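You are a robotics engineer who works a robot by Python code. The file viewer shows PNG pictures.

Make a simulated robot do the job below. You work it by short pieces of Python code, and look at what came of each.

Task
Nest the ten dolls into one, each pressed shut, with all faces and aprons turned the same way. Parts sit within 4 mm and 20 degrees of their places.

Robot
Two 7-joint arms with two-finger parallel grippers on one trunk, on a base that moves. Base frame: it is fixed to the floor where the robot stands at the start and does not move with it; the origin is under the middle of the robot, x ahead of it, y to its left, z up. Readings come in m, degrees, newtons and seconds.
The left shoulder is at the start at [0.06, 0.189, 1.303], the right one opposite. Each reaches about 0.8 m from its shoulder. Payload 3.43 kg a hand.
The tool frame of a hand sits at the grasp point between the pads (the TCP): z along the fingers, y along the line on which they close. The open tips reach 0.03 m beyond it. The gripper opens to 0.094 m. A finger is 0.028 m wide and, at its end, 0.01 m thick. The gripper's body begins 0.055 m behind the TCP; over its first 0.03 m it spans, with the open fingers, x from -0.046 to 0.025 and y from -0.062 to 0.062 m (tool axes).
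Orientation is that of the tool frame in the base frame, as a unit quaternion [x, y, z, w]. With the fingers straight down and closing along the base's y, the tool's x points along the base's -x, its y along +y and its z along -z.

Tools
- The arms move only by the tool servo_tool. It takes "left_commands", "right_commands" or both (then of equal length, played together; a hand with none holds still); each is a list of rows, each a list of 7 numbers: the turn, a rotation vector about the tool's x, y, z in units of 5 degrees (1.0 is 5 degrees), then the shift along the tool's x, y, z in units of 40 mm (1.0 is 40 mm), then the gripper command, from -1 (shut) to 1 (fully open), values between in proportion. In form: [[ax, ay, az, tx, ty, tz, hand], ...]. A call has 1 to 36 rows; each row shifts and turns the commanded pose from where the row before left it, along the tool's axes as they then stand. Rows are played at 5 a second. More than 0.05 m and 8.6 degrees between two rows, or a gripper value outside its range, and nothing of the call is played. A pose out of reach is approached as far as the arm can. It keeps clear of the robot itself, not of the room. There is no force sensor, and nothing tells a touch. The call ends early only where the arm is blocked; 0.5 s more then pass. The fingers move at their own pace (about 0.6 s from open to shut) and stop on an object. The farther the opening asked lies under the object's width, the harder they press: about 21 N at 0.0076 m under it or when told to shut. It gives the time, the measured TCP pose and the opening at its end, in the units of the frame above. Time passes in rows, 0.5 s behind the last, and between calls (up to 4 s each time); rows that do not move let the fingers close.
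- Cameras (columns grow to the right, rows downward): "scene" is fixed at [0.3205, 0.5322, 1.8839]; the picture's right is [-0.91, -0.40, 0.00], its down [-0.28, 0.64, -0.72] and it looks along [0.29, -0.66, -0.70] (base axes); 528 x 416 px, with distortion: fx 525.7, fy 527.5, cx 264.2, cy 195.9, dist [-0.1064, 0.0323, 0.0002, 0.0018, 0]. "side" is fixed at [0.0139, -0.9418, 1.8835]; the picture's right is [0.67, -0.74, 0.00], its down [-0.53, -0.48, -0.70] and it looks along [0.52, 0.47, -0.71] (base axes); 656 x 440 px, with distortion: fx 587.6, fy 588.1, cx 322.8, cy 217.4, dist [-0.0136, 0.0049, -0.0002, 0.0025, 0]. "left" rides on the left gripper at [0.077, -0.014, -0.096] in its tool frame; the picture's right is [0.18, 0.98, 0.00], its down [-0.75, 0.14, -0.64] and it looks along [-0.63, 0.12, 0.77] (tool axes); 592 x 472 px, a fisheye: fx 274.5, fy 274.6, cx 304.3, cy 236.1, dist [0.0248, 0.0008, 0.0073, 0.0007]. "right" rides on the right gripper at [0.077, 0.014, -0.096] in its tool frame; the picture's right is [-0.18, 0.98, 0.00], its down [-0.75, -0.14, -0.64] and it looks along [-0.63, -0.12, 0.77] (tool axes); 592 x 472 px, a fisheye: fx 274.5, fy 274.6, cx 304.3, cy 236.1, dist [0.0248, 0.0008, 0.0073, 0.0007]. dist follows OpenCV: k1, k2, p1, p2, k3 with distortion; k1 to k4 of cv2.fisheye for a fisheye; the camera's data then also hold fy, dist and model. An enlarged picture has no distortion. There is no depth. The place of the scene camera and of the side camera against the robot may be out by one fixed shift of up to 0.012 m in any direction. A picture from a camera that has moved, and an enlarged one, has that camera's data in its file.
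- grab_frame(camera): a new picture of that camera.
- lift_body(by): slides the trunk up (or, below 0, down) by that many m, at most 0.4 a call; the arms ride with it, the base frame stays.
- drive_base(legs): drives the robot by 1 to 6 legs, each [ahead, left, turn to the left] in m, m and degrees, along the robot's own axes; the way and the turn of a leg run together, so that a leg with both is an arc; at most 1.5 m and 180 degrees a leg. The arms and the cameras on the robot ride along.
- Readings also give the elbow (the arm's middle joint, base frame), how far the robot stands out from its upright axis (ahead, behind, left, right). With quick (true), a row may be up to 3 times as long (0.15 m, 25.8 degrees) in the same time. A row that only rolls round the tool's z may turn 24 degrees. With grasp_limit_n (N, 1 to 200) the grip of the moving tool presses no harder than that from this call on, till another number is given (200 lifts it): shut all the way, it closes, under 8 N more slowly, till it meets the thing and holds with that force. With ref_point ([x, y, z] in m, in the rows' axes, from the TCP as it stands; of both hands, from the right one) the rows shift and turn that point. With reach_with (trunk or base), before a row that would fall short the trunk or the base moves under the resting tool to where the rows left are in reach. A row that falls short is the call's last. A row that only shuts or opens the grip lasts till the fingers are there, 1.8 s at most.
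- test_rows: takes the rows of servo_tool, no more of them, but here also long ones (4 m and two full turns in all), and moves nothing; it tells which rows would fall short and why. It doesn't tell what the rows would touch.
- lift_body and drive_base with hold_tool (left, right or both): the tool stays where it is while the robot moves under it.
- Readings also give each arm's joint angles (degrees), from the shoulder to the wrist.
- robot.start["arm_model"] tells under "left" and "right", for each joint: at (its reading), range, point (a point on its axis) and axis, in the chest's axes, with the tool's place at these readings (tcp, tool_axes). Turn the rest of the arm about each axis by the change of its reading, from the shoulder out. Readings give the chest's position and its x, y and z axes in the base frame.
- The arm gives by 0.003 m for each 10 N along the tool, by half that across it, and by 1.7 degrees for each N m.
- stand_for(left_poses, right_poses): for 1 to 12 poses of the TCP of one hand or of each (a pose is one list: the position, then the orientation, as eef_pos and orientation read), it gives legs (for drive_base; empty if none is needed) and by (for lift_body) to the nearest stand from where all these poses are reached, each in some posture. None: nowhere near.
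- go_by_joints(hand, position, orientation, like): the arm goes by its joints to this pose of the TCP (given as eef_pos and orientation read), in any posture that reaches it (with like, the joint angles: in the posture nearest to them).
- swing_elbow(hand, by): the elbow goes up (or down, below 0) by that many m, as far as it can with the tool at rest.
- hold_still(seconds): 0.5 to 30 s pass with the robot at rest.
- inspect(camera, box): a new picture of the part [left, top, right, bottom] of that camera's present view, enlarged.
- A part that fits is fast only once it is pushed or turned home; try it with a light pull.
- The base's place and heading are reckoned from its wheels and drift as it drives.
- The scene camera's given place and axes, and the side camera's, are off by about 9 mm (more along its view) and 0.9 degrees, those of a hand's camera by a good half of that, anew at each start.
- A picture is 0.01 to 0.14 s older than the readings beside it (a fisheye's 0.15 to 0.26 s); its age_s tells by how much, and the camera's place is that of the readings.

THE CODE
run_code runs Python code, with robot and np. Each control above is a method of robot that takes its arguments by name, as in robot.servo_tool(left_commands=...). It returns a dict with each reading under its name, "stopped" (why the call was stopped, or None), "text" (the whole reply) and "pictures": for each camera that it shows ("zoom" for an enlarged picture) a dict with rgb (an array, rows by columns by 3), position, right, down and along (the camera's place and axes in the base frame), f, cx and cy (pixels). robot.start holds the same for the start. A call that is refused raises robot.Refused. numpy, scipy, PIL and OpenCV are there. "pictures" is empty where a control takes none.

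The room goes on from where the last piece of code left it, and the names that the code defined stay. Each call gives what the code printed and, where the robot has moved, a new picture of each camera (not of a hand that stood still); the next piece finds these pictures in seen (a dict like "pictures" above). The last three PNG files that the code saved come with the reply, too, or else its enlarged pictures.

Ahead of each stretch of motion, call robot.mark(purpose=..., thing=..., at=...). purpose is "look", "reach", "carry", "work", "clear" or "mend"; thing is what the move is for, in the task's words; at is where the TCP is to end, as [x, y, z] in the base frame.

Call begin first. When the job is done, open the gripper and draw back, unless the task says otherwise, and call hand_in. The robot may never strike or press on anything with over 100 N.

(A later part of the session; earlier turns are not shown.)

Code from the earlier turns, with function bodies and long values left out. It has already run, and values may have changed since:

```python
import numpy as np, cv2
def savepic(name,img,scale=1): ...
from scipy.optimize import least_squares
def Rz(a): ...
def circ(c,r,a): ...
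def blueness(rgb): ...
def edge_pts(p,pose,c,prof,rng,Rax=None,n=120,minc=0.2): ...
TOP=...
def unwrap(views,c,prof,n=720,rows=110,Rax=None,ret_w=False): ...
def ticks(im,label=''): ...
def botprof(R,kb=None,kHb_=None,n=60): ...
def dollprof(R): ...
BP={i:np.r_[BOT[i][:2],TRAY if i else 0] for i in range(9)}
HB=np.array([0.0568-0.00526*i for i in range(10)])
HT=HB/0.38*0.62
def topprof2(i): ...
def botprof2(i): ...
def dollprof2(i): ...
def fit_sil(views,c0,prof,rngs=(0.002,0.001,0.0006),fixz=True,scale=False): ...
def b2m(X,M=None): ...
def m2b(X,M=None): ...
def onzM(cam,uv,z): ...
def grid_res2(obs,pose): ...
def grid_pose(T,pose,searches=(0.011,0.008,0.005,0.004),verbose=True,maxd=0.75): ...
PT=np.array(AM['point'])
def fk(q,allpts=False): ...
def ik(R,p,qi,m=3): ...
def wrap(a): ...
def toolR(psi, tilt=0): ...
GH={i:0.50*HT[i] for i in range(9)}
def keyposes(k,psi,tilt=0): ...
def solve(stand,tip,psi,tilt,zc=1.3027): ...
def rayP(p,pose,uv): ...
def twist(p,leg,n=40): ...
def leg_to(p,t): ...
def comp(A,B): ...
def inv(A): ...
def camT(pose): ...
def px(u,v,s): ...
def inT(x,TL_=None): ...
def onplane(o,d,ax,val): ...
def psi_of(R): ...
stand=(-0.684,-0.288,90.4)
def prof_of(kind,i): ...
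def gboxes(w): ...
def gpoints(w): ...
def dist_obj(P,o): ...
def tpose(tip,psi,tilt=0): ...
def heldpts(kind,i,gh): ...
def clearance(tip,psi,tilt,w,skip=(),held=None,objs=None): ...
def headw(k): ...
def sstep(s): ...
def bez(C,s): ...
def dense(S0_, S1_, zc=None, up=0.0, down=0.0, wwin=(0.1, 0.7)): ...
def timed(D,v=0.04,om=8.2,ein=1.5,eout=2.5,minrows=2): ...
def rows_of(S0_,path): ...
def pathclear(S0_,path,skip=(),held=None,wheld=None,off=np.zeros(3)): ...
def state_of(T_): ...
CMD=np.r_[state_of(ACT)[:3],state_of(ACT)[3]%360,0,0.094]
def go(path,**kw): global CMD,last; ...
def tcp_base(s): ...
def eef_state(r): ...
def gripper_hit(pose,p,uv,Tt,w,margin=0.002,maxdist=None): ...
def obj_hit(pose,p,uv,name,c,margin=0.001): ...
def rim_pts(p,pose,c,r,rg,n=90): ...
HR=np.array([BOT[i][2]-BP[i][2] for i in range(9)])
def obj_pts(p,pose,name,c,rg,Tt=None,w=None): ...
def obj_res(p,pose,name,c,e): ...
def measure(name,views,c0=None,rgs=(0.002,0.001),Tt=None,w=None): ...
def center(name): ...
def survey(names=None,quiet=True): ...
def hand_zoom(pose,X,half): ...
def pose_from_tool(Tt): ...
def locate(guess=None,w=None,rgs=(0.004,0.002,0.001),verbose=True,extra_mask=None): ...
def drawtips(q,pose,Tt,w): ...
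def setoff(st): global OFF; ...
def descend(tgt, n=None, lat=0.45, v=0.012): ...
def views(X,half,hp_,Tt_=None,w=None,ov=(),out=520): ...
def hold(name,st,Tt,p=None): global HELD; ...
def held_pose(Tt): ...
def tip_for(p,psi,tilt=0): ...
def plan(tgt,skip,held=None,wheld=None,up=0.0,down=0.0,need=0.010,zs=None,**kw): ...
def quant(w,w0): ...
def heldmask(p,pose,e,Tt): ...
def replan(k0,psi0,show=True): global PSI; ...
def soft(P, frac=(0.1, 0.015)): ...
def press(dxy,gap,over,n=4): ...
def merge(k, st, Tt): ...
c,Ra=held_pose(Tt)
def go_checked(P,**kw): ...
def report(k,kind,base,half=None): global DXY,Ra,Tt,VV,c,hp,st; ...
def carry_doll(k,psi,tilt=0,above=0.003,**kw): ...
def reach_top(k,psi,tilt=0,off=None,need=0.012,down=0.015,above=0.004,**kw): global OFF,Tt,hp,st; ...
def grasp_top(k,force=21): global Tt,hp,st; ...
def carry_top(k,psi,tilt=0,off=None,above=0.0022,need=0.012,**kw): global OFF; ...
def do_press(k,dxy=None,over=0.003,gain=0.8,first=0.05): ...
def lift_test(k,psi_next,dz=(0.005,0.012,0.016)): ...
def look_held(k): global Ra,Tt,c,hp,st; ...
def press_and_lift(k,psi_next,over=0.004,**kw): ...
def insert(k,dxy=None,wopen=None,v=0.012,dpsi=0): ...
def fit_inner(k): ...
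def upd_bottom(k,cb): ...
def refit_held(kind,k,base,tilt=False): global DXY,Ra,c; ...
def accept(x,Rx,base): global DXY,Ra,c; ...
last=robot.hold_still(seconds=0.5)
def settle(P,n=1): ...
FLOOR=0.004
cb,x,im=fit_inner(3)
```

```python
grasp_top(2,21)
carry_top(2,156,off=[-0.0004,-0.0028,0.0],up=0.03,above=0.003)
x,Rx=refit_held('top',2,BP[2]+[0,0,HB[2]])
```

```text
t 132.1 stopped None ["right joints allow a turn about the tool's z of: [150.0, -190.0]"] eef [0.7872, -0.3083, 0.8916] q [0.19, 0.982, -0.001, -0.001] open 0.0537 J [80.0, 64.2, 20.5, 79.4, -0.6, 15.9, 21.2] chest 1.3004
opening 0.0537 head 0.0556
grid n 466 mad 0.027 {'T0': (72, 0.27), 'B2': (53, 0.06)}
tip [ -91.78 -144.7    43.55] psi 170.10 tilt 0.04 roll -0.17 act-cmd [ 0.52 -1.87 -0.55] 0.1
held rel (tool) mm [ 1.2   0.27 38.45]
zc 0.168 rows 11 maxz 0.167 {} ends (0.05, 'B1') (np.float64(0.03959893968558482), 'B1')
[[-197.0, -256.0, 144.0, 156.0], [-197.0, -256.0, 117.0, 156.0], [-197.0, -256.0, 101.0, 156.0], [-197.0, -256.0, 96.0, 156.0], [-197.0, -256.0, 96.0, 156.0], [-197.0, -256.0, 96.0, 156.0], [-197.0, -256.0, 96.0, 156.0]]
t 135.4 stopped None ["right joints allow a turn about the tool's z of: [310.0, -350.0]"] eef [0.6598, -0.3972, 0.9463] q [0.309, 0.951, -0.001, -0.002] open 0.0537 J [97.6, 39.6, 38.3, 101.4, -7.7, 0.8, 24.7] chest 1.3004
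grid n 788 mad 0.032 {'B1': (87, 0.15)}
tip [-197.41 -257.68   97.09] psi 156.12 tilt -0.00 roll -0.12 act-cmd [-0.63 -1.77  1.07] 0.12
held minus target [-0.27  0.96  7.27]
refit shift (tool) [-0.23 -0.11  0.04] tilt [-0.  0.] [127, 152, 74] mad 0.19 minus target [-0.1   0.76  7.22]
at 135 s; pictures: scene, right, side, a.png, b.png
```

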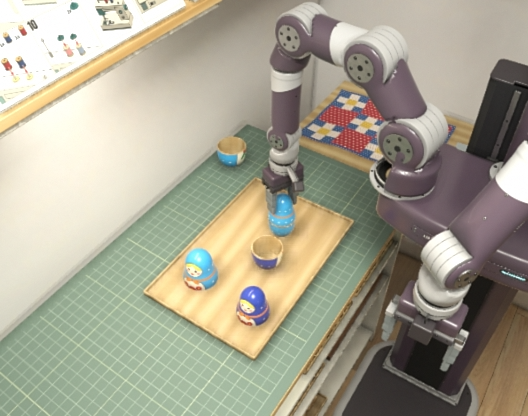

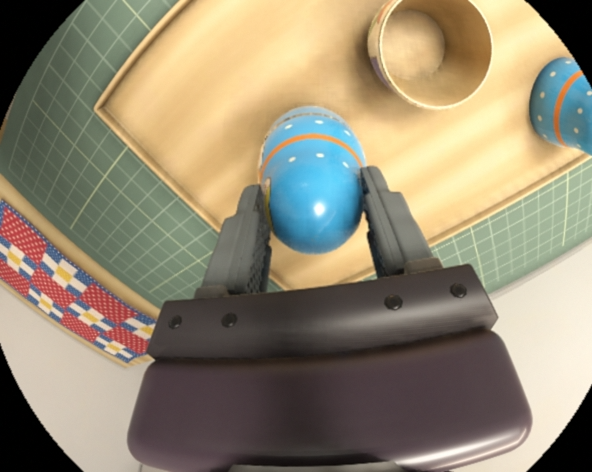

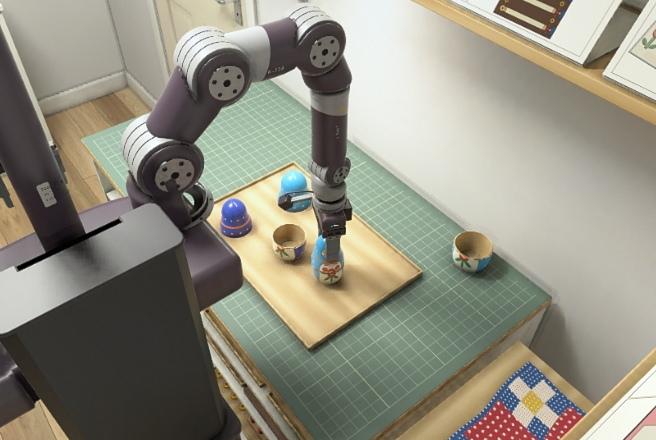

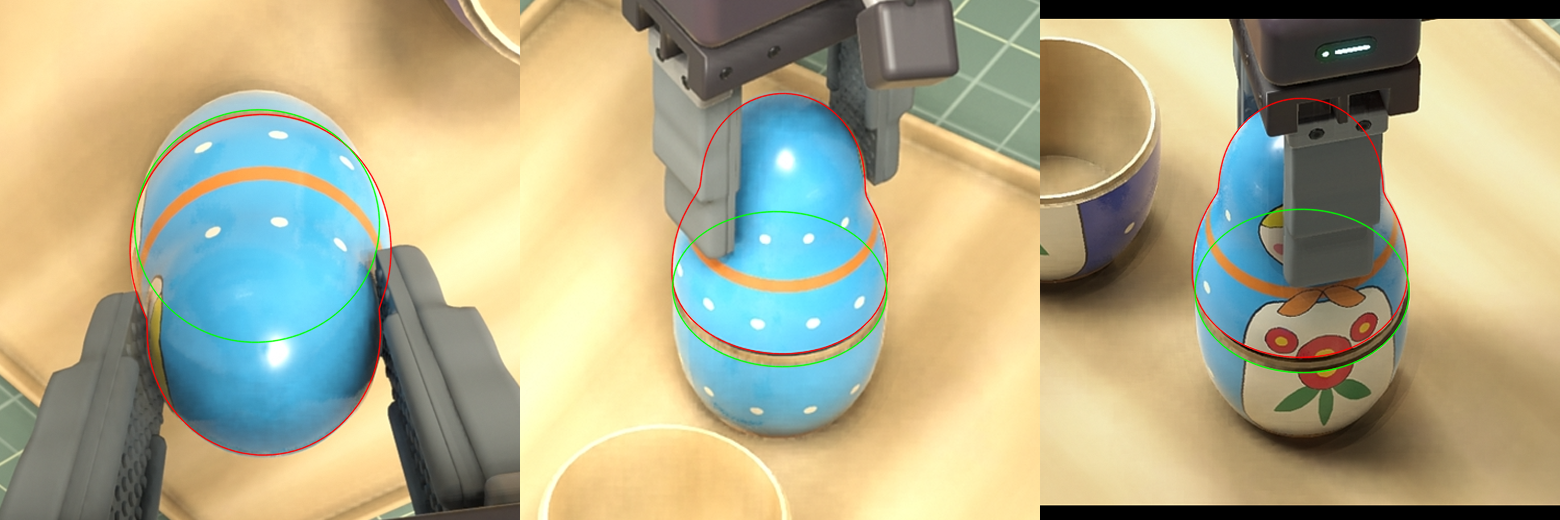

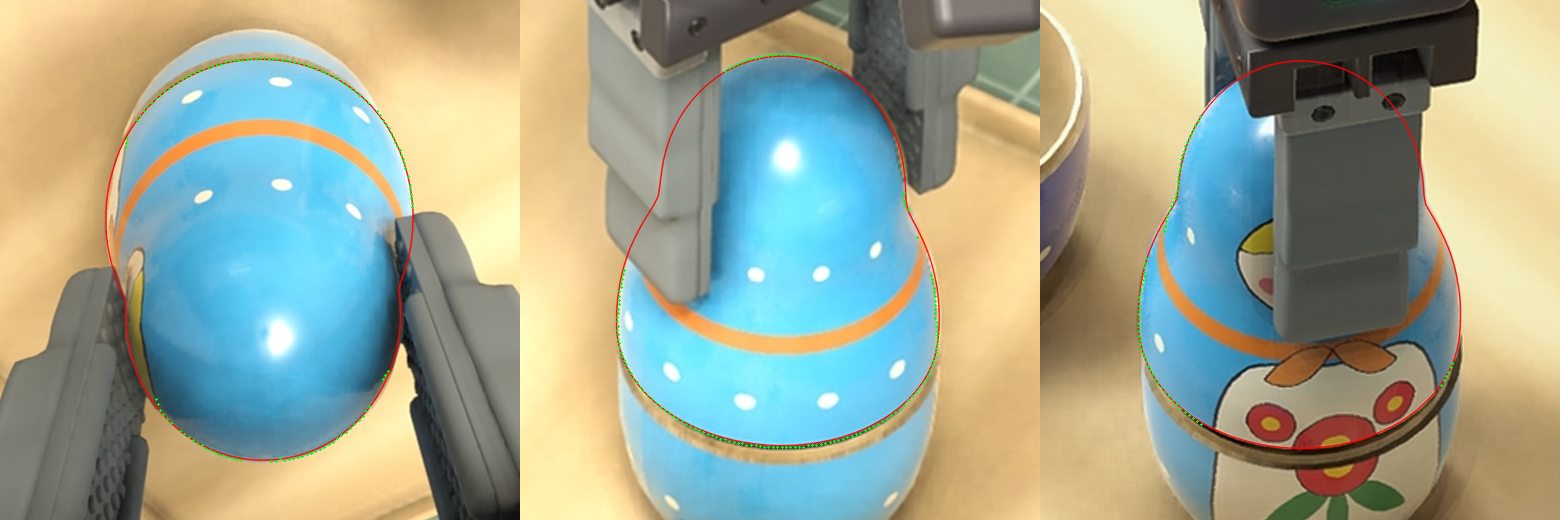

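```python
accept(x,Ra,BP[2]+[0,0,HB[2]])
press_and_lift(2,117,dxy=[0.0001,-0.0004],first=0.02,over=0.0045)
```

```text
t 136.9 stopped None ["right joints allow a turn about the tool's z of: [320.0, -350.0]"] eef [0.6601, -0.3987, 0.939] q [0.308, 0.951, -0.002, -0.002] open 0.0537 J [97.6, 39.7, 41.2, 98.0, -8.9, 1.3, 25.8] chest 1.3006
grid n 765 mad 0.031 {'B1': (87, 0.15)}
tip [-197.18 -258.34   89.99] psi 156.14 tilt 0.17 roll -0.12 act-cmd [-0.51 -2.02  5.68] 0.14
held minus target [0.23 0.06 0.12]
t 138.1 stopped None ["right joints allow a turn about the tool's z of: [310.0, -350.0]"] eef [0.6598, -0.3973, 0.9501] q [0.308, 0.951, -0.002, -0.002] open 0.0537 J [97.6, 38.4, 39.2, 101.1, -7.5, 1.4, 24.5] chest 1.2993
grid n 793 mad 0.031 {'B1': (89, 0.15)}
tip [-197.57 -257.95  100.77] psi 156.15 tilt 0.07 roll -0.17 act-cmd [-0.9  -1.63  0.46] 0.15
underside at 10.892097971139624
T0 d=0.1,0.2 e=0.19 n=[58, 41]; B0 d=-0.1,-0.2 e=0.14 n=[71, 76]; T1 d=-0.2,-0.3 e=0.15 n=[31, 49]; B1 d=-0.1,-0.1 e=0.09 n=[89, 90]
at 138 s; pictures: scene, right, side, p.png, a.png
```

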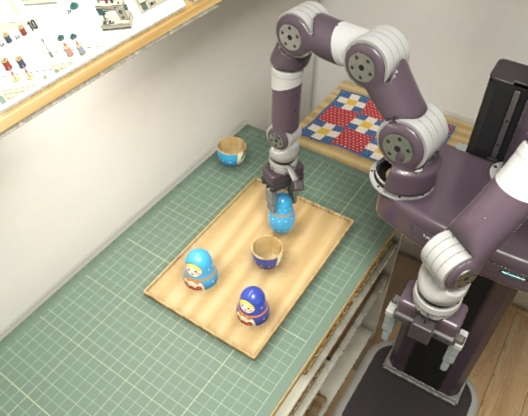

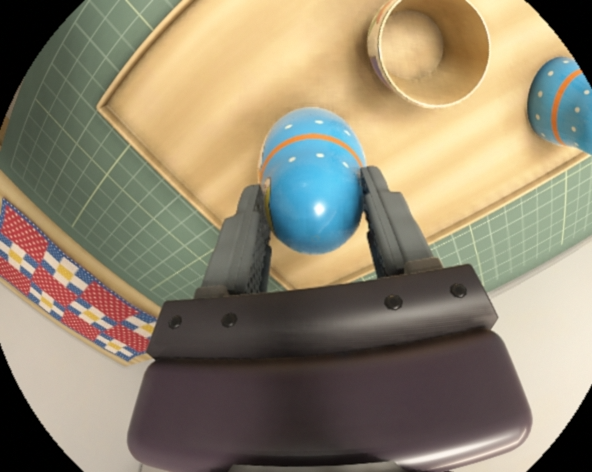

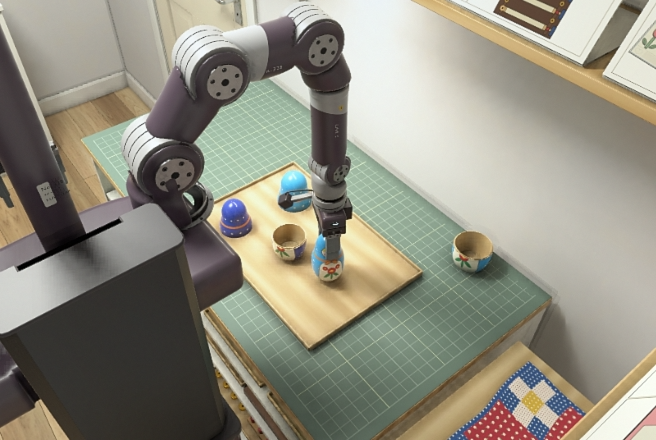

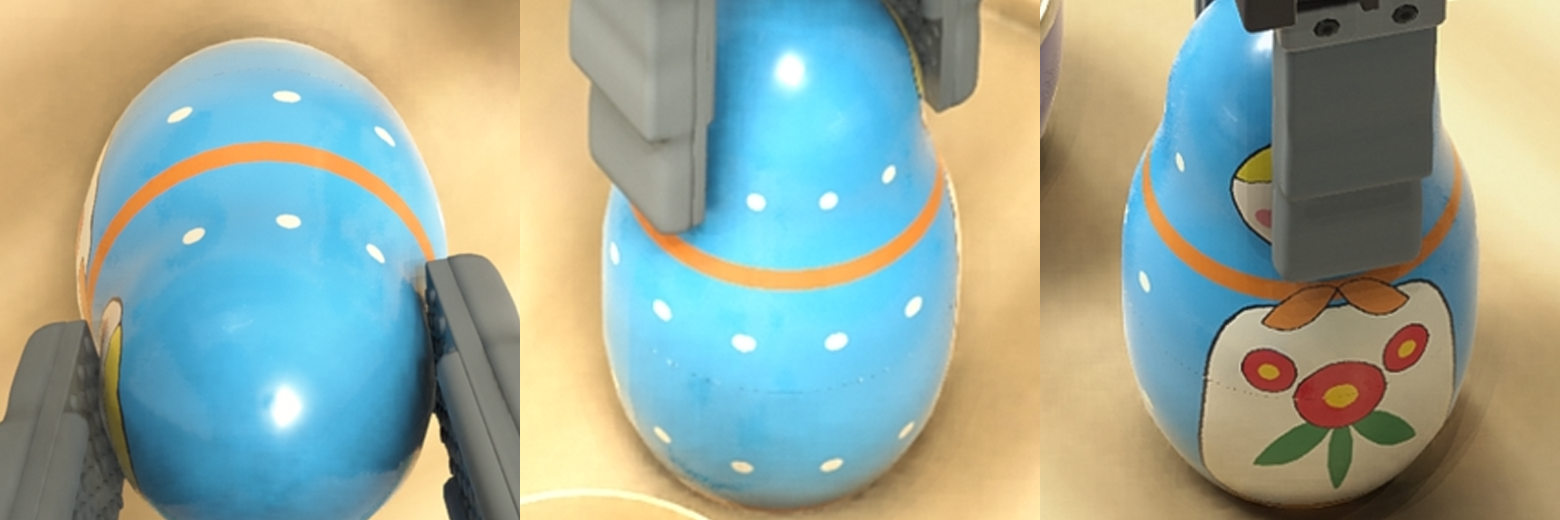

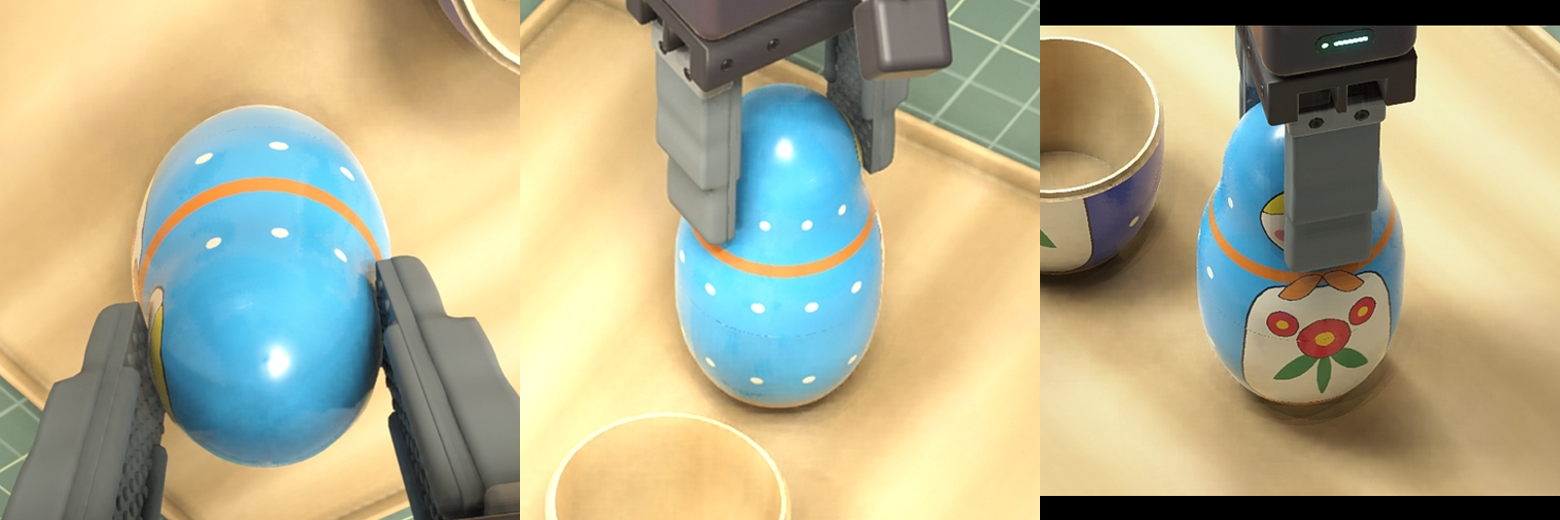

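```python
OFF=np.array([-0.0004,-0.0015,0.0,0,0,0])
carry_doll(2,117,above=0.005,up=0.04)
x,Rx=refit_held('doll',2,BP[1]+[0,0,FLOOR],tilt=True)
```

```text
zc 0.172 rows 9 maxz 0.170 {} ends (np.float64(0.30662173691952255), 'wall') (0.05, 'T0')
t 140.9 stopped None ["right joints allow a turn about the tool's z of: [250.0, -360.0]"] eef [0.657, -0.2835, 0.9991] q [0.607, 0.795, -0.001, 0.001] open 0.0537 J [75.4, 27.9, 38.3, 110.9, -3.2, 2.8, 81.3] chest 1.3006
grid n 866 mad 0.045 {'T0': (67, 0.32), 'B1': (37, 0.06)}
tip [-223.57 -146.52  150.28] psi 117.19 tilt 0.32 roll 0.03 act-cmd [ 0.87 -1.25  0.69] 0.19
held minus target [ 1.52 -0.15 56.4 ]
refit shift (tool) [ 0.11 -0.31  0.58] tilt [0.6 0.5] [90, 47, 18] mad 0.11 minus target [ 1.19 -0.2  55.82]
at 141 s; pictures: scene, right, side, a.png, b.png
```

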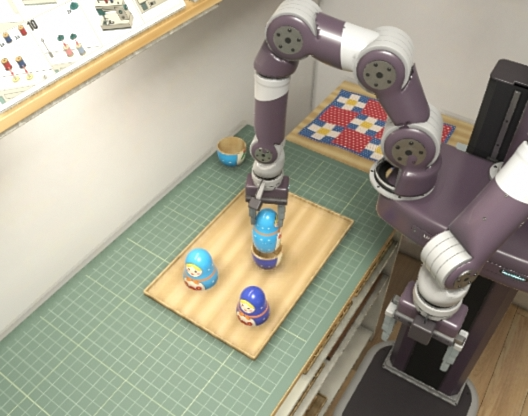

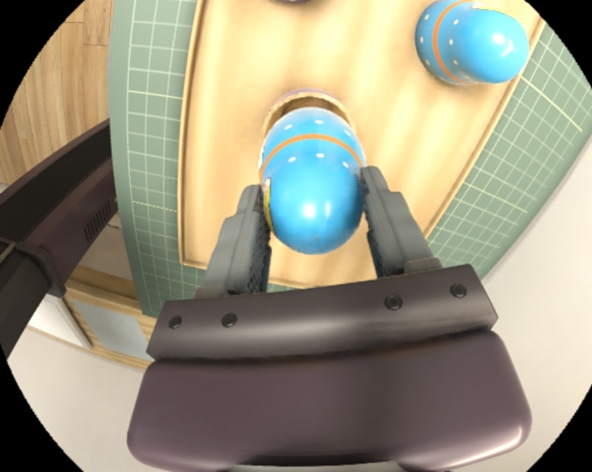

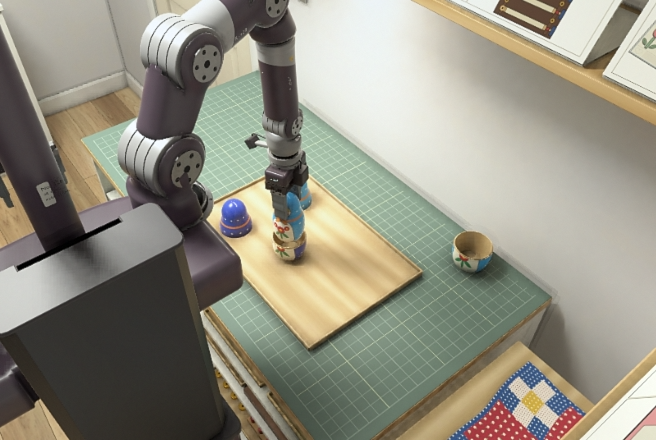

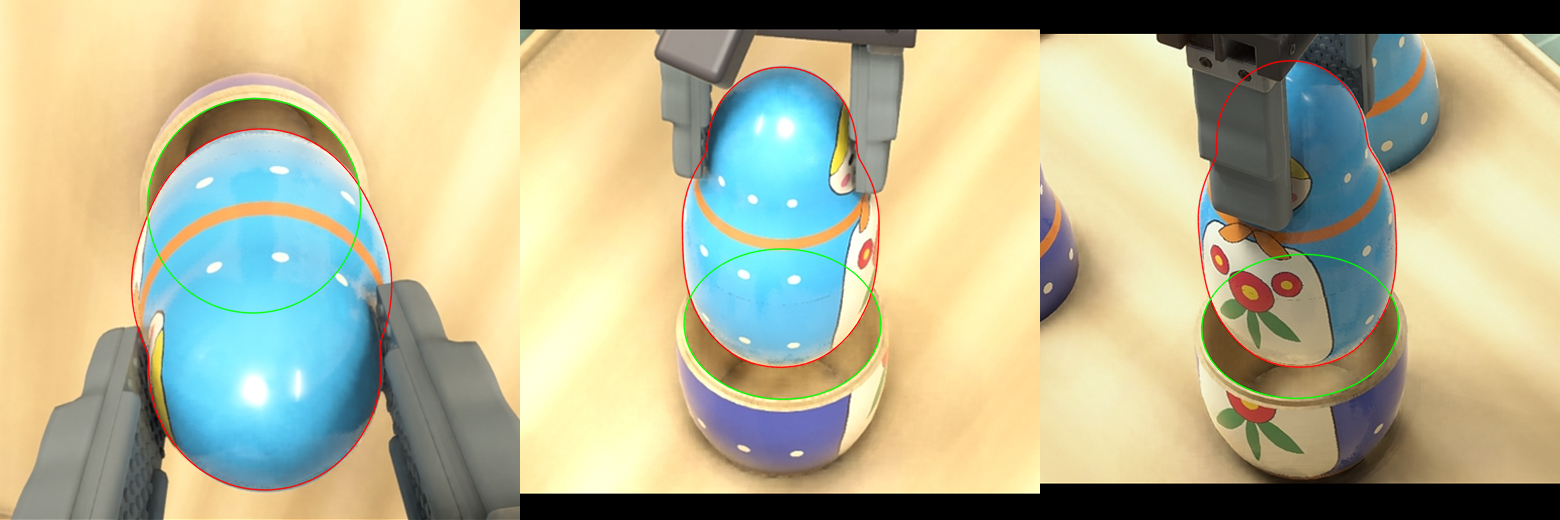

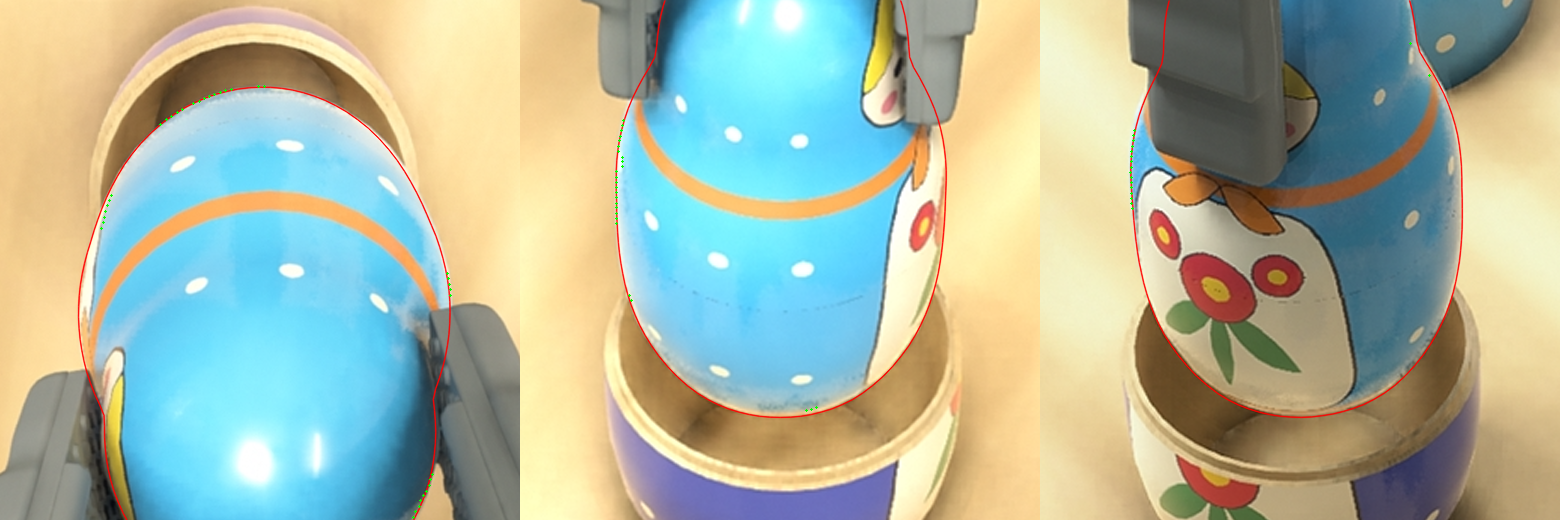

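```python
DXY[2]-=0.0002
insert(2,dxy=[0.0009,0.0])
print(solve(stand,CMD[:3]+OFF[:3],CMD[3],0,1.302)[0].round(1),last['right_joint angles'])
def seq(tilt,phi0):
    S=[]
    for k in (1,0):
        kp=keyposes(k,0);ps=180+phi0-kp[-1][2];kp=keyposes(k,ps)
        for nm,tip,psi in kp:
            hi={'pick':HT[k]/2+0.02 if k==1 else 0.15,'close':0.1 if k==0 else 0.11,'in':0.08}[nm]
            for dz in (hi,-0.005,hi):S.append((k,nm,np.r_[tip+[0,0,dz],psi,tilt,0.08]))
    return S
for tilt in (14,17,20,23):
    for phi0 in (-5,5,15):
        out=[]
        for k,nm,s_ in seq(tilt,phi0)[1::3]+seq(tilt,phi0)[0::3]:
            q,e=solve(stand,s_[:3],s_[3],s_[4],1.302);out.append('%d%s e%.0f b%d J6 %d J7 %d'%(k,nm[0],e,q[2]+q[3],q[5],q[6]))
        print(tilt,phi0,' | '.join(out[:5]));print('      hi',' | '.join(out[5:]))
```

```text
t 142.9 stopped None ["right joints allow a turn about the tool's z of: [250.0, -360.0]"] eef [0.6551, -0.2825, 0.9426] q [0.607, 0.795, -0.001, -0.002] open 0.0537 J [75.5, 33.2, 50.1, 97.2, -3.6, -0.3, 81.6] chest 1.3025
eef-expected [-0.2  1.4  0.5]
t 143.5 stopped None ["right joints allow a turn about the tool's z of: [250.0, -360.0]"] eef [0.6553, -0.2825, 0.9426] q [0.607, 0.795, -0.002, -0.002] open 0.0678 J [75.5, 33.2, 50.0, 97.2, -3.6, -0.2, 81.7] chest 1.3025
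[73.8 32.5 53.6 93.2 -2.8  0.9 82.5] [75.5, 33.2, 50.0, 97.2, -3.6, -0.2, 81.7]
14 -5 1p e0 b116 J6 29 J7 168 | 1c e0 b159 J6 -23 J7 5 | 1i e0 b22 J6 47 J7 -17 | 0p e0 b75 J6 43 J7 146 | 0c e0 b25 J6 46 J7 -17
      hi 1p e0 b124 J6 29 J7 168 | 1c e0 b164 J6 -12 J7 -1 | 1i e0 b45 J6 46 J7 -17 | 0p e0 b93 J6 51 J7 143 | 0c e0 b47 J6 47 J7 -17
14 5 1p e0 b116 J6 23 J7 167 | 1c e0 b159 J6 -23 J7 0 | 1i e0 b10 J6 51 J7 -29 | 0p e0 b78 J6 40 J7 139 | 0c e0 b17 J6 50 J7 -30
      hi 1p e0 b125 J6 26 J7 165 | 1c e0 b167 J6 -10 J7 0 | 1i e0 b41 J6 48 J7 -30 | 0p e0 b96 J6 48 J7 136 | 0c e0 b44 J6 50 J7 -30
14 15 1p e0 b118 J6 23 J7 163 | 1c e0 b159 J6 -23 J7 -5 | 1i e5 b12 J6 51 J7 -42 | 0p e0 b82 J6 37 J7 133 | 0c e4 b13 J6 51 J7 -42
      hi 1p e0 b127 J6 25 J7 161 | 1c e0 b164 J6 -12 J7 1 | 1i e0 b36 J6 51 J7 -42 | 0p e0 b99 J6 45 J7 129 | 0c e0 b37 J6 51 J7 -42
17 -5 1p e0 b112 J6 35 J7 168 | 1c e0 b161 J6 -28 J7 5 | 1i e0 b36 J6 38 J7 -20 | 0p e0 b70 J6 47 J7 147 | 0c e0 b38 J6 38 J7 -20
      hi 1p e0 b122 J6 35 J7 168 | 1c e0 b168 J6 -17 J7 0 | 1i e0 b53 J6 39 J7 -19 | 0p e0 b83 J6 51 J7 146 | 0c e0 b55 J6 41 J7 -19
17 5 1p e0 b112 J6 28 J7 167 | 1c e0 b162 J6 -28 J7 0 | 1i e0 b31 J6 41 J7 -33 | 0p e0 b75 J6 44 J7 142 | 0c e0 b34 J6 41 J7 -33
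      hi 1p e0 b121 J6 31 J7 166 | 1c e0 b170 J6 -16 J7 0 | 1i e0 b50 J6 42 J7 -33 | 0p e0 b93 J6 51 J7 138 | 0c e0 b52 J6 43 J7 -33
17 15 1p e0 b114 J6 27 J7 164 | 1c e0 b161 J6 -28 J7 -5 | 1i e0 b21 J6 47 J7 -45 | 0p e0 b79 J6 41 J7 136 | 0c e0 b24 J6 47 J7 -45
      hi 1p e0 b124 J6 29 J7 162 | 1c e0 b168 J6 -17 J7 0 | 1i e0 b45 J6 46 J7 -45 | 0p e0 b97 J6 48 J7 132 | 0c e0 b48 J6 48 J7 -45
20 -5 1p e0 b107 J6 42 J7 168 | 1c e0 b163 J6 -33 J7 5 | 1i e0 b46 J6 31 J7 -23 | 0p e0 b65 J6 51 J7 149 | 0c e0 b47 J6 31 J7 -23
      hi 1p e0 b119 J6 42 J7 168 | 1c e0 b171 J6 -22 J7 1 | 1i e0 b60 J6 33 J7 -22 | 0p e9 b75 J6 51 J7 148 | 0c e0 b62 J6 35 J7 -22
20 5 1p e0 b108 J6 32 J7 168 | 1c e0 b164 J6 -33 J7 0 | 1i e0 b41 J6 35 J7 -38 | 0p e0 b70 J6 48 J7 143 | 0c e0 b43 J6 35 J7 -38
      hi 1p e0 b117 J6 35 J7 167 | 1c e0 b173 J6 -21 J7 0 | 1i e0 b57 J6 37 J7 -37 | 0p e0 b82 J6 51 J7 142 | 0c e0 b59 J6 38 J7 -36
20 15 1p e0 b111 J6 31 J7 165 | 1c e0 b163 J6 -33 J7 -6 | 1i e0 b34 J6 41 J7 -50 | 0p e0 b76 J6 44 J7 138 | 0c e0 b35 J6 41 J7 -50
      hi 1p e0 b120 J6 33 J7 163 | 1c e0 b171 J6 -22 J7 -1 | 1i e0 b52 J6 41 J7 -50 | 0p e0 b94 J6 51 J7 134 | 0c e0 b54 J6 43 J7 -49
23 -5 1p e0 b101 J6 49 J7 168 | 1c e0 b165 J6 -38 J7 6 | 1i e0 b53 J6 25 J7 -27 | 0p e4 b52 J6 51 J7 152 | 0c e0 b54 J6 25 J7 -27
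      hi 1p e0 b115 J6 49 J7 168 | 1c e0 b174 J6 -27 J7 2 | 1i e0 b66 J6 28 J7 -26 | 0p e20 b76 J6 51 J7 151 | 0c e0 b68 J6 29 J7 -25
23 5 1p e0 b104 J6 37 J7 168 | 1c e0 b166 J6 -39 J7 0 | 1i e0 b49 J6 30 J7 -43 | 0p e0 b65 J6 51 J7 145 | 0c e0 b50 J6 30 J7 -43
      hi 1p e0 b114 J6 39 J7 167 | 1c e0 b176 J6 -26 J7 0 | 1i e0 b63 J6 32 J7 -42 | 0p e9 b76 J6 51 J7 145 | 0c e0 b65 J6 33 J7 -41
23 15 1p e0 b107 J6 35 J7 166 | 1c e0 b165 J6 -38 J7 -6 | 1i e0 b41 J6 36 J7 -56 | 0p e0 b72 J6 48 J7 140 | 0c e0 b43 J6 36 J7 -56
      hi 1p e0 b117 J6 38 J7 164 | 1c e0 b174 J6 -27 J7 -2 | 1i e0 b58 J6 38 J7 -55 | 0p e0 b88 J6 51 J7 138 | 0c e0 b60 J6 39 J7 -54
at 144 s; pictures: scene, right, side
```

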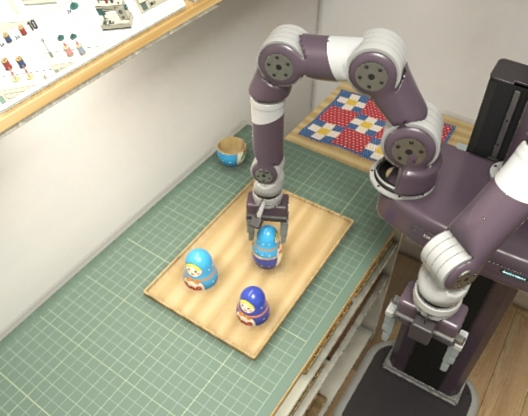

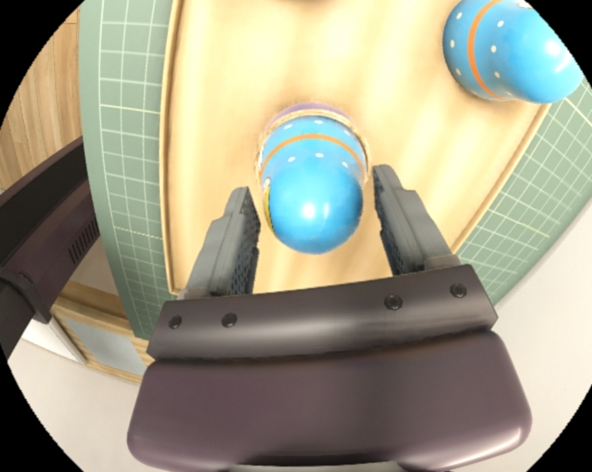

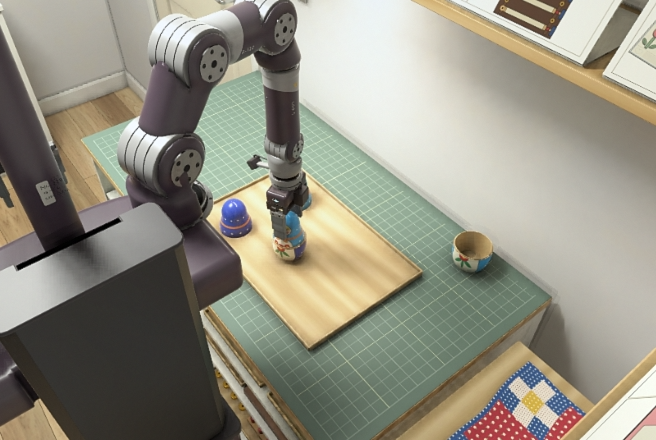

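```python
def S_(p,psi,tilt):return np.r_[np.array(p)-OFF[:3],psi,tilt,0.08]
def full_path(tilt,phi0):
    ps=180+phi0+12-116;g=GH[1]
    way=[CMD+[0,0,0.04,0,0,0],S_(TOP[1]+[0,0,0.11],ps,tilt),S_(TOP[1]+[0,0,g],ps,tilt),S_(TOP[1]+[0,0,0.17],ps,tilt),S_(BP[1]+[0,0,0.185],ps+116,tilt),S_(BP[1]+[0,0,HB[1]+g],ps+116,tilt),S_(BP[1]+[0,0,0.16],ps+116,tilt),S_(BP[0]+[0,0,0.17],ps+104,tilt),S_(BP[0]+[0,0,FLOOR+HB[1]+g],ps+104,tilt)]
    n=[1,4,1,1,12,2,1,10,2];P=[];a=CMD
    for w_,m in zip(way,n):P+=list(np.linspace(a,w_,m+1)[1:]);a=w_
    return np.array(P)
for tilt in (16,19):
    for phi0 in (-5,5,15):
        print(tilt,phi0,robot.test_rows(right_commands=rows_of(CMD,full_path(tilt,phi0)))['text'][:400])
```

```text
16 -5 right hand would fall short: row 30, 31, 32, 33, 34 (row 30: joint 5 at its end (1 is at the shoulder); short by 0.024 m and 1.0 degrees; another posture of the arm reaches the last pose; with reach_with the robot looks for a place from which the rows are in reach)
16 5 right hand would fall short: row 31, 32, 33, 34 (row 31: joint 5 at its end (1 is at the shoulder); short by 0.018 m and 1.0 degrees; another posture of the arm reaches the last pose; with reach_with the robot looks for a place from which the rows are in reach)
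16 15 right hand would fall short: row 19, 32, 33, 34 (row 19: joint 2 at its end (1 is at the shoulder); short by 0.015 m and 10.0 degrees; another posture of the arm reaches the last pose; with reach_with the robot looks for a place from which the rows are in reach)
19 -5 right hand would fall short: row 21, 31, 32, 33, 34 (row 21: joint 3, 7 at its end (1 is at the shoulder); short by 0.017 m and 1.0 degrees; another posture of the arm reaches the last pose; with reach_with the robot looks for a place from which the rows are in reach)
19 5 right hand would fall short: row 19, 20, 21, 22, 23, 24, 25, 26, 32, 33, 34 (row 19: joint 2, 5 at its end (1 is at the shoulder); short by 0.005 m and 3.0 degrees; another posture of the arm reaches the last pose; with reach_with the robot looks for a place from which the rows are in reach)
19 15 right hand would fall short: row 19, 20, 21, 22, 23, 24, 25, 26, 27, 28 (row 19: joint 2, 5 at its end (1 is at the shoulder); short by 0.017 m and 10.0 degrees; another posture of the arm reaches the last pose; with reach_with the robot looks for a place from which the rows are in reach)
at 144 s; pictures: scene, side
```

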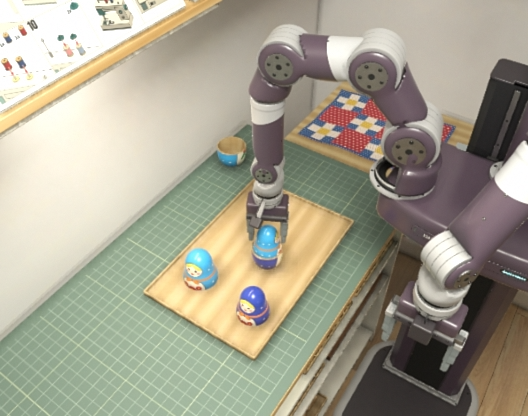

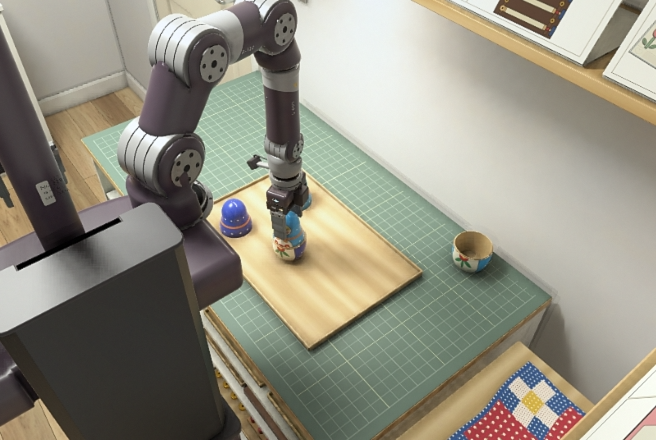

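```python
def lin(way,n):
    P=[];a=CMD
    for w_,m in zip(way,n):P+=list(np.linspace(a,w_,m+1)[1:]);a=w_
    return np.array(P)
g=GH[1]
for tilt in (17,20):
    for phi0 in (-20,-13,-6):
        ps=180+phi0
        way=[S_(BP[1]+[0,0,HB[1]+g],ps+12,0),S_(BP[1]+[0,0,HB[1]+g],ps+12,tilt),S_(BP[1]+[0,0,0.14],ps+12,tilt),S_(BP[0]+[0,0,0.18],ps,tilt),S_(BP[0]+[0,0,FLOOR+HB[1]+g],ps,tilt),S_(BP[0]+[0,0,0.16],ps,tilt)]
        print(tilt,phi0,robot.test_rows(right_commands=rows_of(CMD,lin(way,[4,3,2,14,3,2])))['text'][:300])
g=GH[0]
for tilt in (17,20):
    for phi0 in (0,8,15):
        ps=180+phi0
        way=[S_(BP[1]+[0,0,0.16],170,0),S_(BP[0]+[-0.15,0,0.18],170,0),S_(BP[0]+[0,0,0.16],170,tilt),S_(TOP[0]+[0,0,0.11],ps-95,tilt),S_(TOP[0]+[0,0,g],ps-95,tilt),S_(TOP[0]+[0,0,0.10],ps-95,tilt),S_(BP[0]+[0,0,0.21],ps,tilt),S_(BP[0]+[0,0,HB[0]+g-0.005],ps,tilt)]
        print('T0',tilt,phi0,robot.test_rows(right_commands=rows_of(CMD,lin(way,[1,2,2,11,2,1,12,4])))['text'][:300])
```

```text
17 -20 right hand would fall short: row 18, 19, 20, 21, 22, 23, 24, 25, 26, 27, 28 (row 18: the arm can't take that pose from this posture; short by 0.028 m and 1.0 degrees; another posture of the arm reaches the last pose; with reach_with the robot looks for a place from which the rows are in reach)
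17 -13 right hand would fall short: row 19, 20, 21, 22, 23, 24, 25, 26, 27, 28 (row 19: joint 5 at its end (1 is at the shoulder); short by 0.025 m and 1.0 degrees; another posture of the arm reaches the last pose; with reach_with the robot looks for a place from which the rows are in reach)
17 -6 right hand would fall short: row 20, 21, 22, 23, 24, 25, 26, 27, 28 (row 20: joint 5 at its end (1 is at the shoulder); short by 0.007 m and 0.0 degrees; another posture of the arm reaches the last pose; with reach_with the robot looks for a place from which the rows are in reach)
20 -20 right hand would fall short: row 19, 20, 21, 22, 23, 24, 25, 26, 27, 28 (row 19: the arm can't take that pose from this posture; short by 0.027 m and 1.0 degrees; another posture of the arm reaches the last pose; with reach_with the robot looks for a place from which the rows are in reach)
20 -13 right hand would fall short: row 20, 21, 22, 23, 24, 25, 26, 27, 28 (row 20: joint 5 at its end (1 is at the shoulder); short by 0.01 m and 0.0 degrees; another posture of the arm reaches the last pose; with reach_with the robot looks for a place from which the rows are in reach)
20 -6 right hand would fall short: row 22, 23, 24, 25, 26, 27, 28 (row 22: joint 5 at its end (1 is at the shoulder); short by 0.022 m and 1.0 degrees; another posture of the arm reaches the last pose; with reach_with the robot looks for a place from which the rows are in reach)
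T0 17 0 every row is in reach
T0 17 8 every row is in reach
T0 17 15 every row is in reach
T0 20 0 every row is in reach
T0 20 8 every row is in reach
T0 20 15 every row is in reach
at 144 s; pictures: scene, side
```

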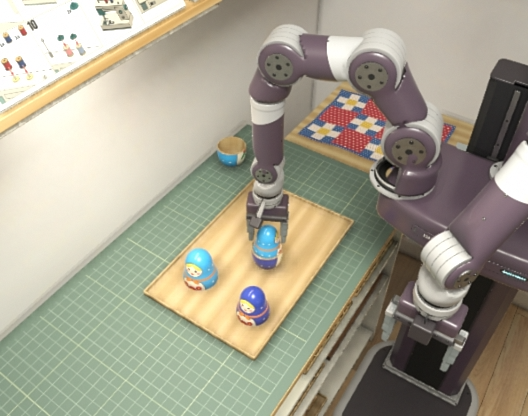

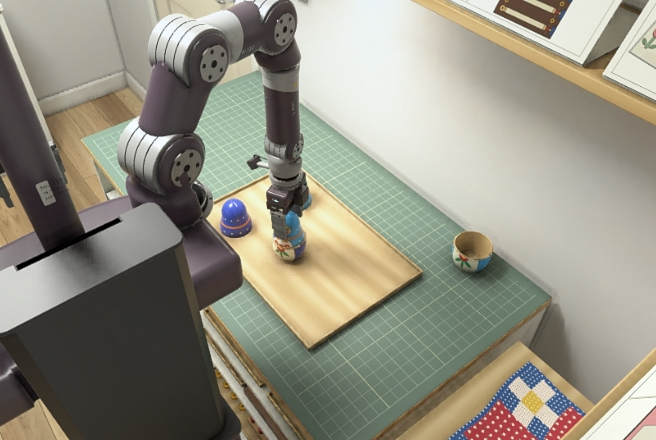

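```python
dat=np.array([(-0.1752,-0.0683,65.3),(-0.1985,0.0502,48.6),(-0.084,0.0462,57.8),(-0.3186,-0.1154,60.4),(-0.3024,0.0839,33.3),(-0.318,-0.3539,127.4),(-0.1385,-0.3506,110.4),(-0.0798,-0.2322,92.2),(-0.2987,-0.2647,102.8),(-0.0674,-0.3338,105.1),(-0.0918,-0.1447,80.0),(-0.1454,0.0633,51.8)])
s=least_squares(lambda x:x[2]-dat[:,2]-np.degrees(np.arctan2(dat[:,1]-x[1],dat[:,0]-x[0])),[-0.495,-0.228,90.4]);print(s.x,s.fun.round(2));SHO=s.x[:2]
stand=(*(SHO-Rz(s.x[2])[:2,:2]@PT[0][:2]),s.x[2]);print(stand)
def az(p):return np.degrees(np.arctan2(p[...,1]-SHO[1],p[...,0]-SHO[0]))
def rad(p):return np.hypot(p[...,1]-SHO[1],p[...,0]-SHO[0])
print(az(BP[1]),az(BP[0]),rad(BP[1]),rad(BP[0]))
g=GH[1]
def carry_dense(a,b,zc,r1,r2,rel=0,up=0.03,down=0.012,r0=(0.28,0.36)):
    D=dense(a,b,zc,up,down);rr=rad(D[:,:2]+OFF[:2]);inpl=180+az(D[:,:2]+OFF[:2])+rel
    w0=sstep((rr-r0[0])/(r0[1]-r0[0]));w1=sstep((rr-r1)/(r2-r1))
    D[:,3]=(a[3]*(1-w0)+inpl*w0)*(1-w1)+b[3]*w1;return D
for tilt in (16,18):
  for phi0 in (-8,3):
    for rel in (-3,0,3):
        ps=180+phi0;a=S_(BP[1]+[0,0,HB[1]+g],ps+12,tilt);b=S_(BP[0]+[0,0,HR[0]+0.005+HB[1]+g],ps,tilt)
        P=np.vstack([lin([S_(BP[1]+[0,0,HB[1]+g],ps+12,0),a],[4,3]),timed(carry_dense(a,b,0.185,0.52,0.615,rel)),S_(BP[0]+[0,0,FLOOR+HB[1]+g],ps,tilt)])
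        print(tilt,phi0,rel,len(P),robot.test_rows(right_commands=rows_of(CMD,P))['text'][:150])
```

```text
[-0.49829299 -0.22047686 90.57215181] [ 0.05 -0.11  0.   -0.15  0.04 -0.33  0.06 -0.02  0.27  0.21  0.01 -0.03]
(np.float64(-0.6849974895372628), np.float64(-0.2810442641765758), np.float64(90.57215181321715))
15.28133191577985 -19.203216317444824 0.2829356236479562 0.6249020370937541
16 -8 -3 23 right hand would fall short: row 15 (row 15: the arm can't take that pose from this posture; short by 0.004 m and 0.0 degrees; another posture of the 
16 -8 0 23 right hand would fall short: row 16, 17, 18, 19, 20, 21, 22, 23 (row 16: the arm can't take that pose from this posture; short by 0.021 m and 2.0 degr
16 -8 3 23 right hand would fall short: row 16, 17, 18, 19, 20, 21, 22, 23 (row 16: joint 5 at its end (1 is at the shoulder); short by 0.013 m and 1.0 degrees; 
16 3 -3 24 every row is in reach
16 3 0 23 every row is in reach
16 3 3 23 right hand would fall short: row 15, 16, 17, 18, 19, 20, 21, 22, 23 (row 15: the arm can't take that pose from this posture; short by 0.007 m and 1.0 
18 -8 -3 23 right hand would fall short: row 16 (row 16: the arm can't take that pose from this posture; short by 0.018 m and 1.0 degrees; another posture of the 
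18 -8 0 23 right hand would fall short: row 17, 18, 19, 20, 21, 22, 23 (row 17: the arm can't take that pose from this posture; short by 0.038 m and 3.0 degrees;
18 -8 3 23 right hand would fall short: row 17, 18, 19, 20, 21, 22, 23 (row 17: joint 5 at its end (1 is at the shoulder); short by 0.024 m and 2.0 degrees; anot
18 3 -3 24 every row is in reach
18 3 0 23 every row is in reach
18 3 3 23 right hand would fall short: row 16, 17, 18, 19, 20, 21, 22, 23 (row 16: the arm can't take that pose from this posture; short by 0.018 m and 1.0 degr
at 144 s; pictures: scene, side
```

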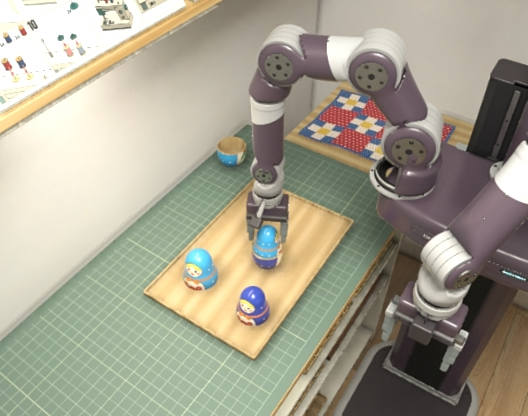

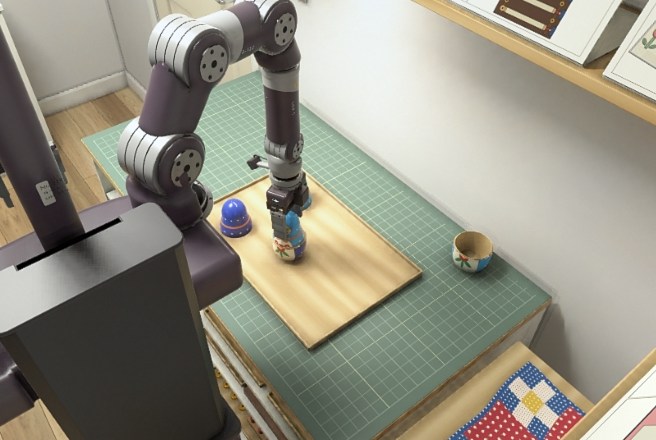

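```python
reach_top(1,79,off=[0.0,-0.001,0.0003])
cb,x,im=fit_inner(2);savepic('b',im,1.6)
```

```text
zc 0.143 rows 9 maxz 0.142 {} ends (0.05, 'T0') (0.05, 'T0')
t 147.1 stopped None ["right joints allow a turn about the tool's z of: [190.0, -360.0]"] eef [0.6286, -0.1267, 0.9441] q [0.834, 0.552, -0.004, -0.001] open 0.0741 J [44.7, 34.2, 48.2, 92.7, 1.3, 5.2, 145.7] chest 1.2974
grid n 405 mad 0.028 {'T0': (64, 0.38), 'T1': (35, 0.38)}
tip [-282.73    2.5    93.03] psi 78.96 tilt 0.42 roll -0.26 act-cmd [ 0.45 -1.86  0.14] -0.04
T1 d=-0.2,-0.4 e=0.09 n=[28, 58]; B1 d=-0.1,-0.2 e=0.10 n=[4, 54]; B0 d=-0.0,-0.2 e=0.10 n=[39, 76]
bottom moved [-0.12 -0.08  0.  ] [10, 53] inner off [-0.62  0.    4.04] [17, 52]
at 147 s; pictures: scene, right, side, a.png, b.png
```

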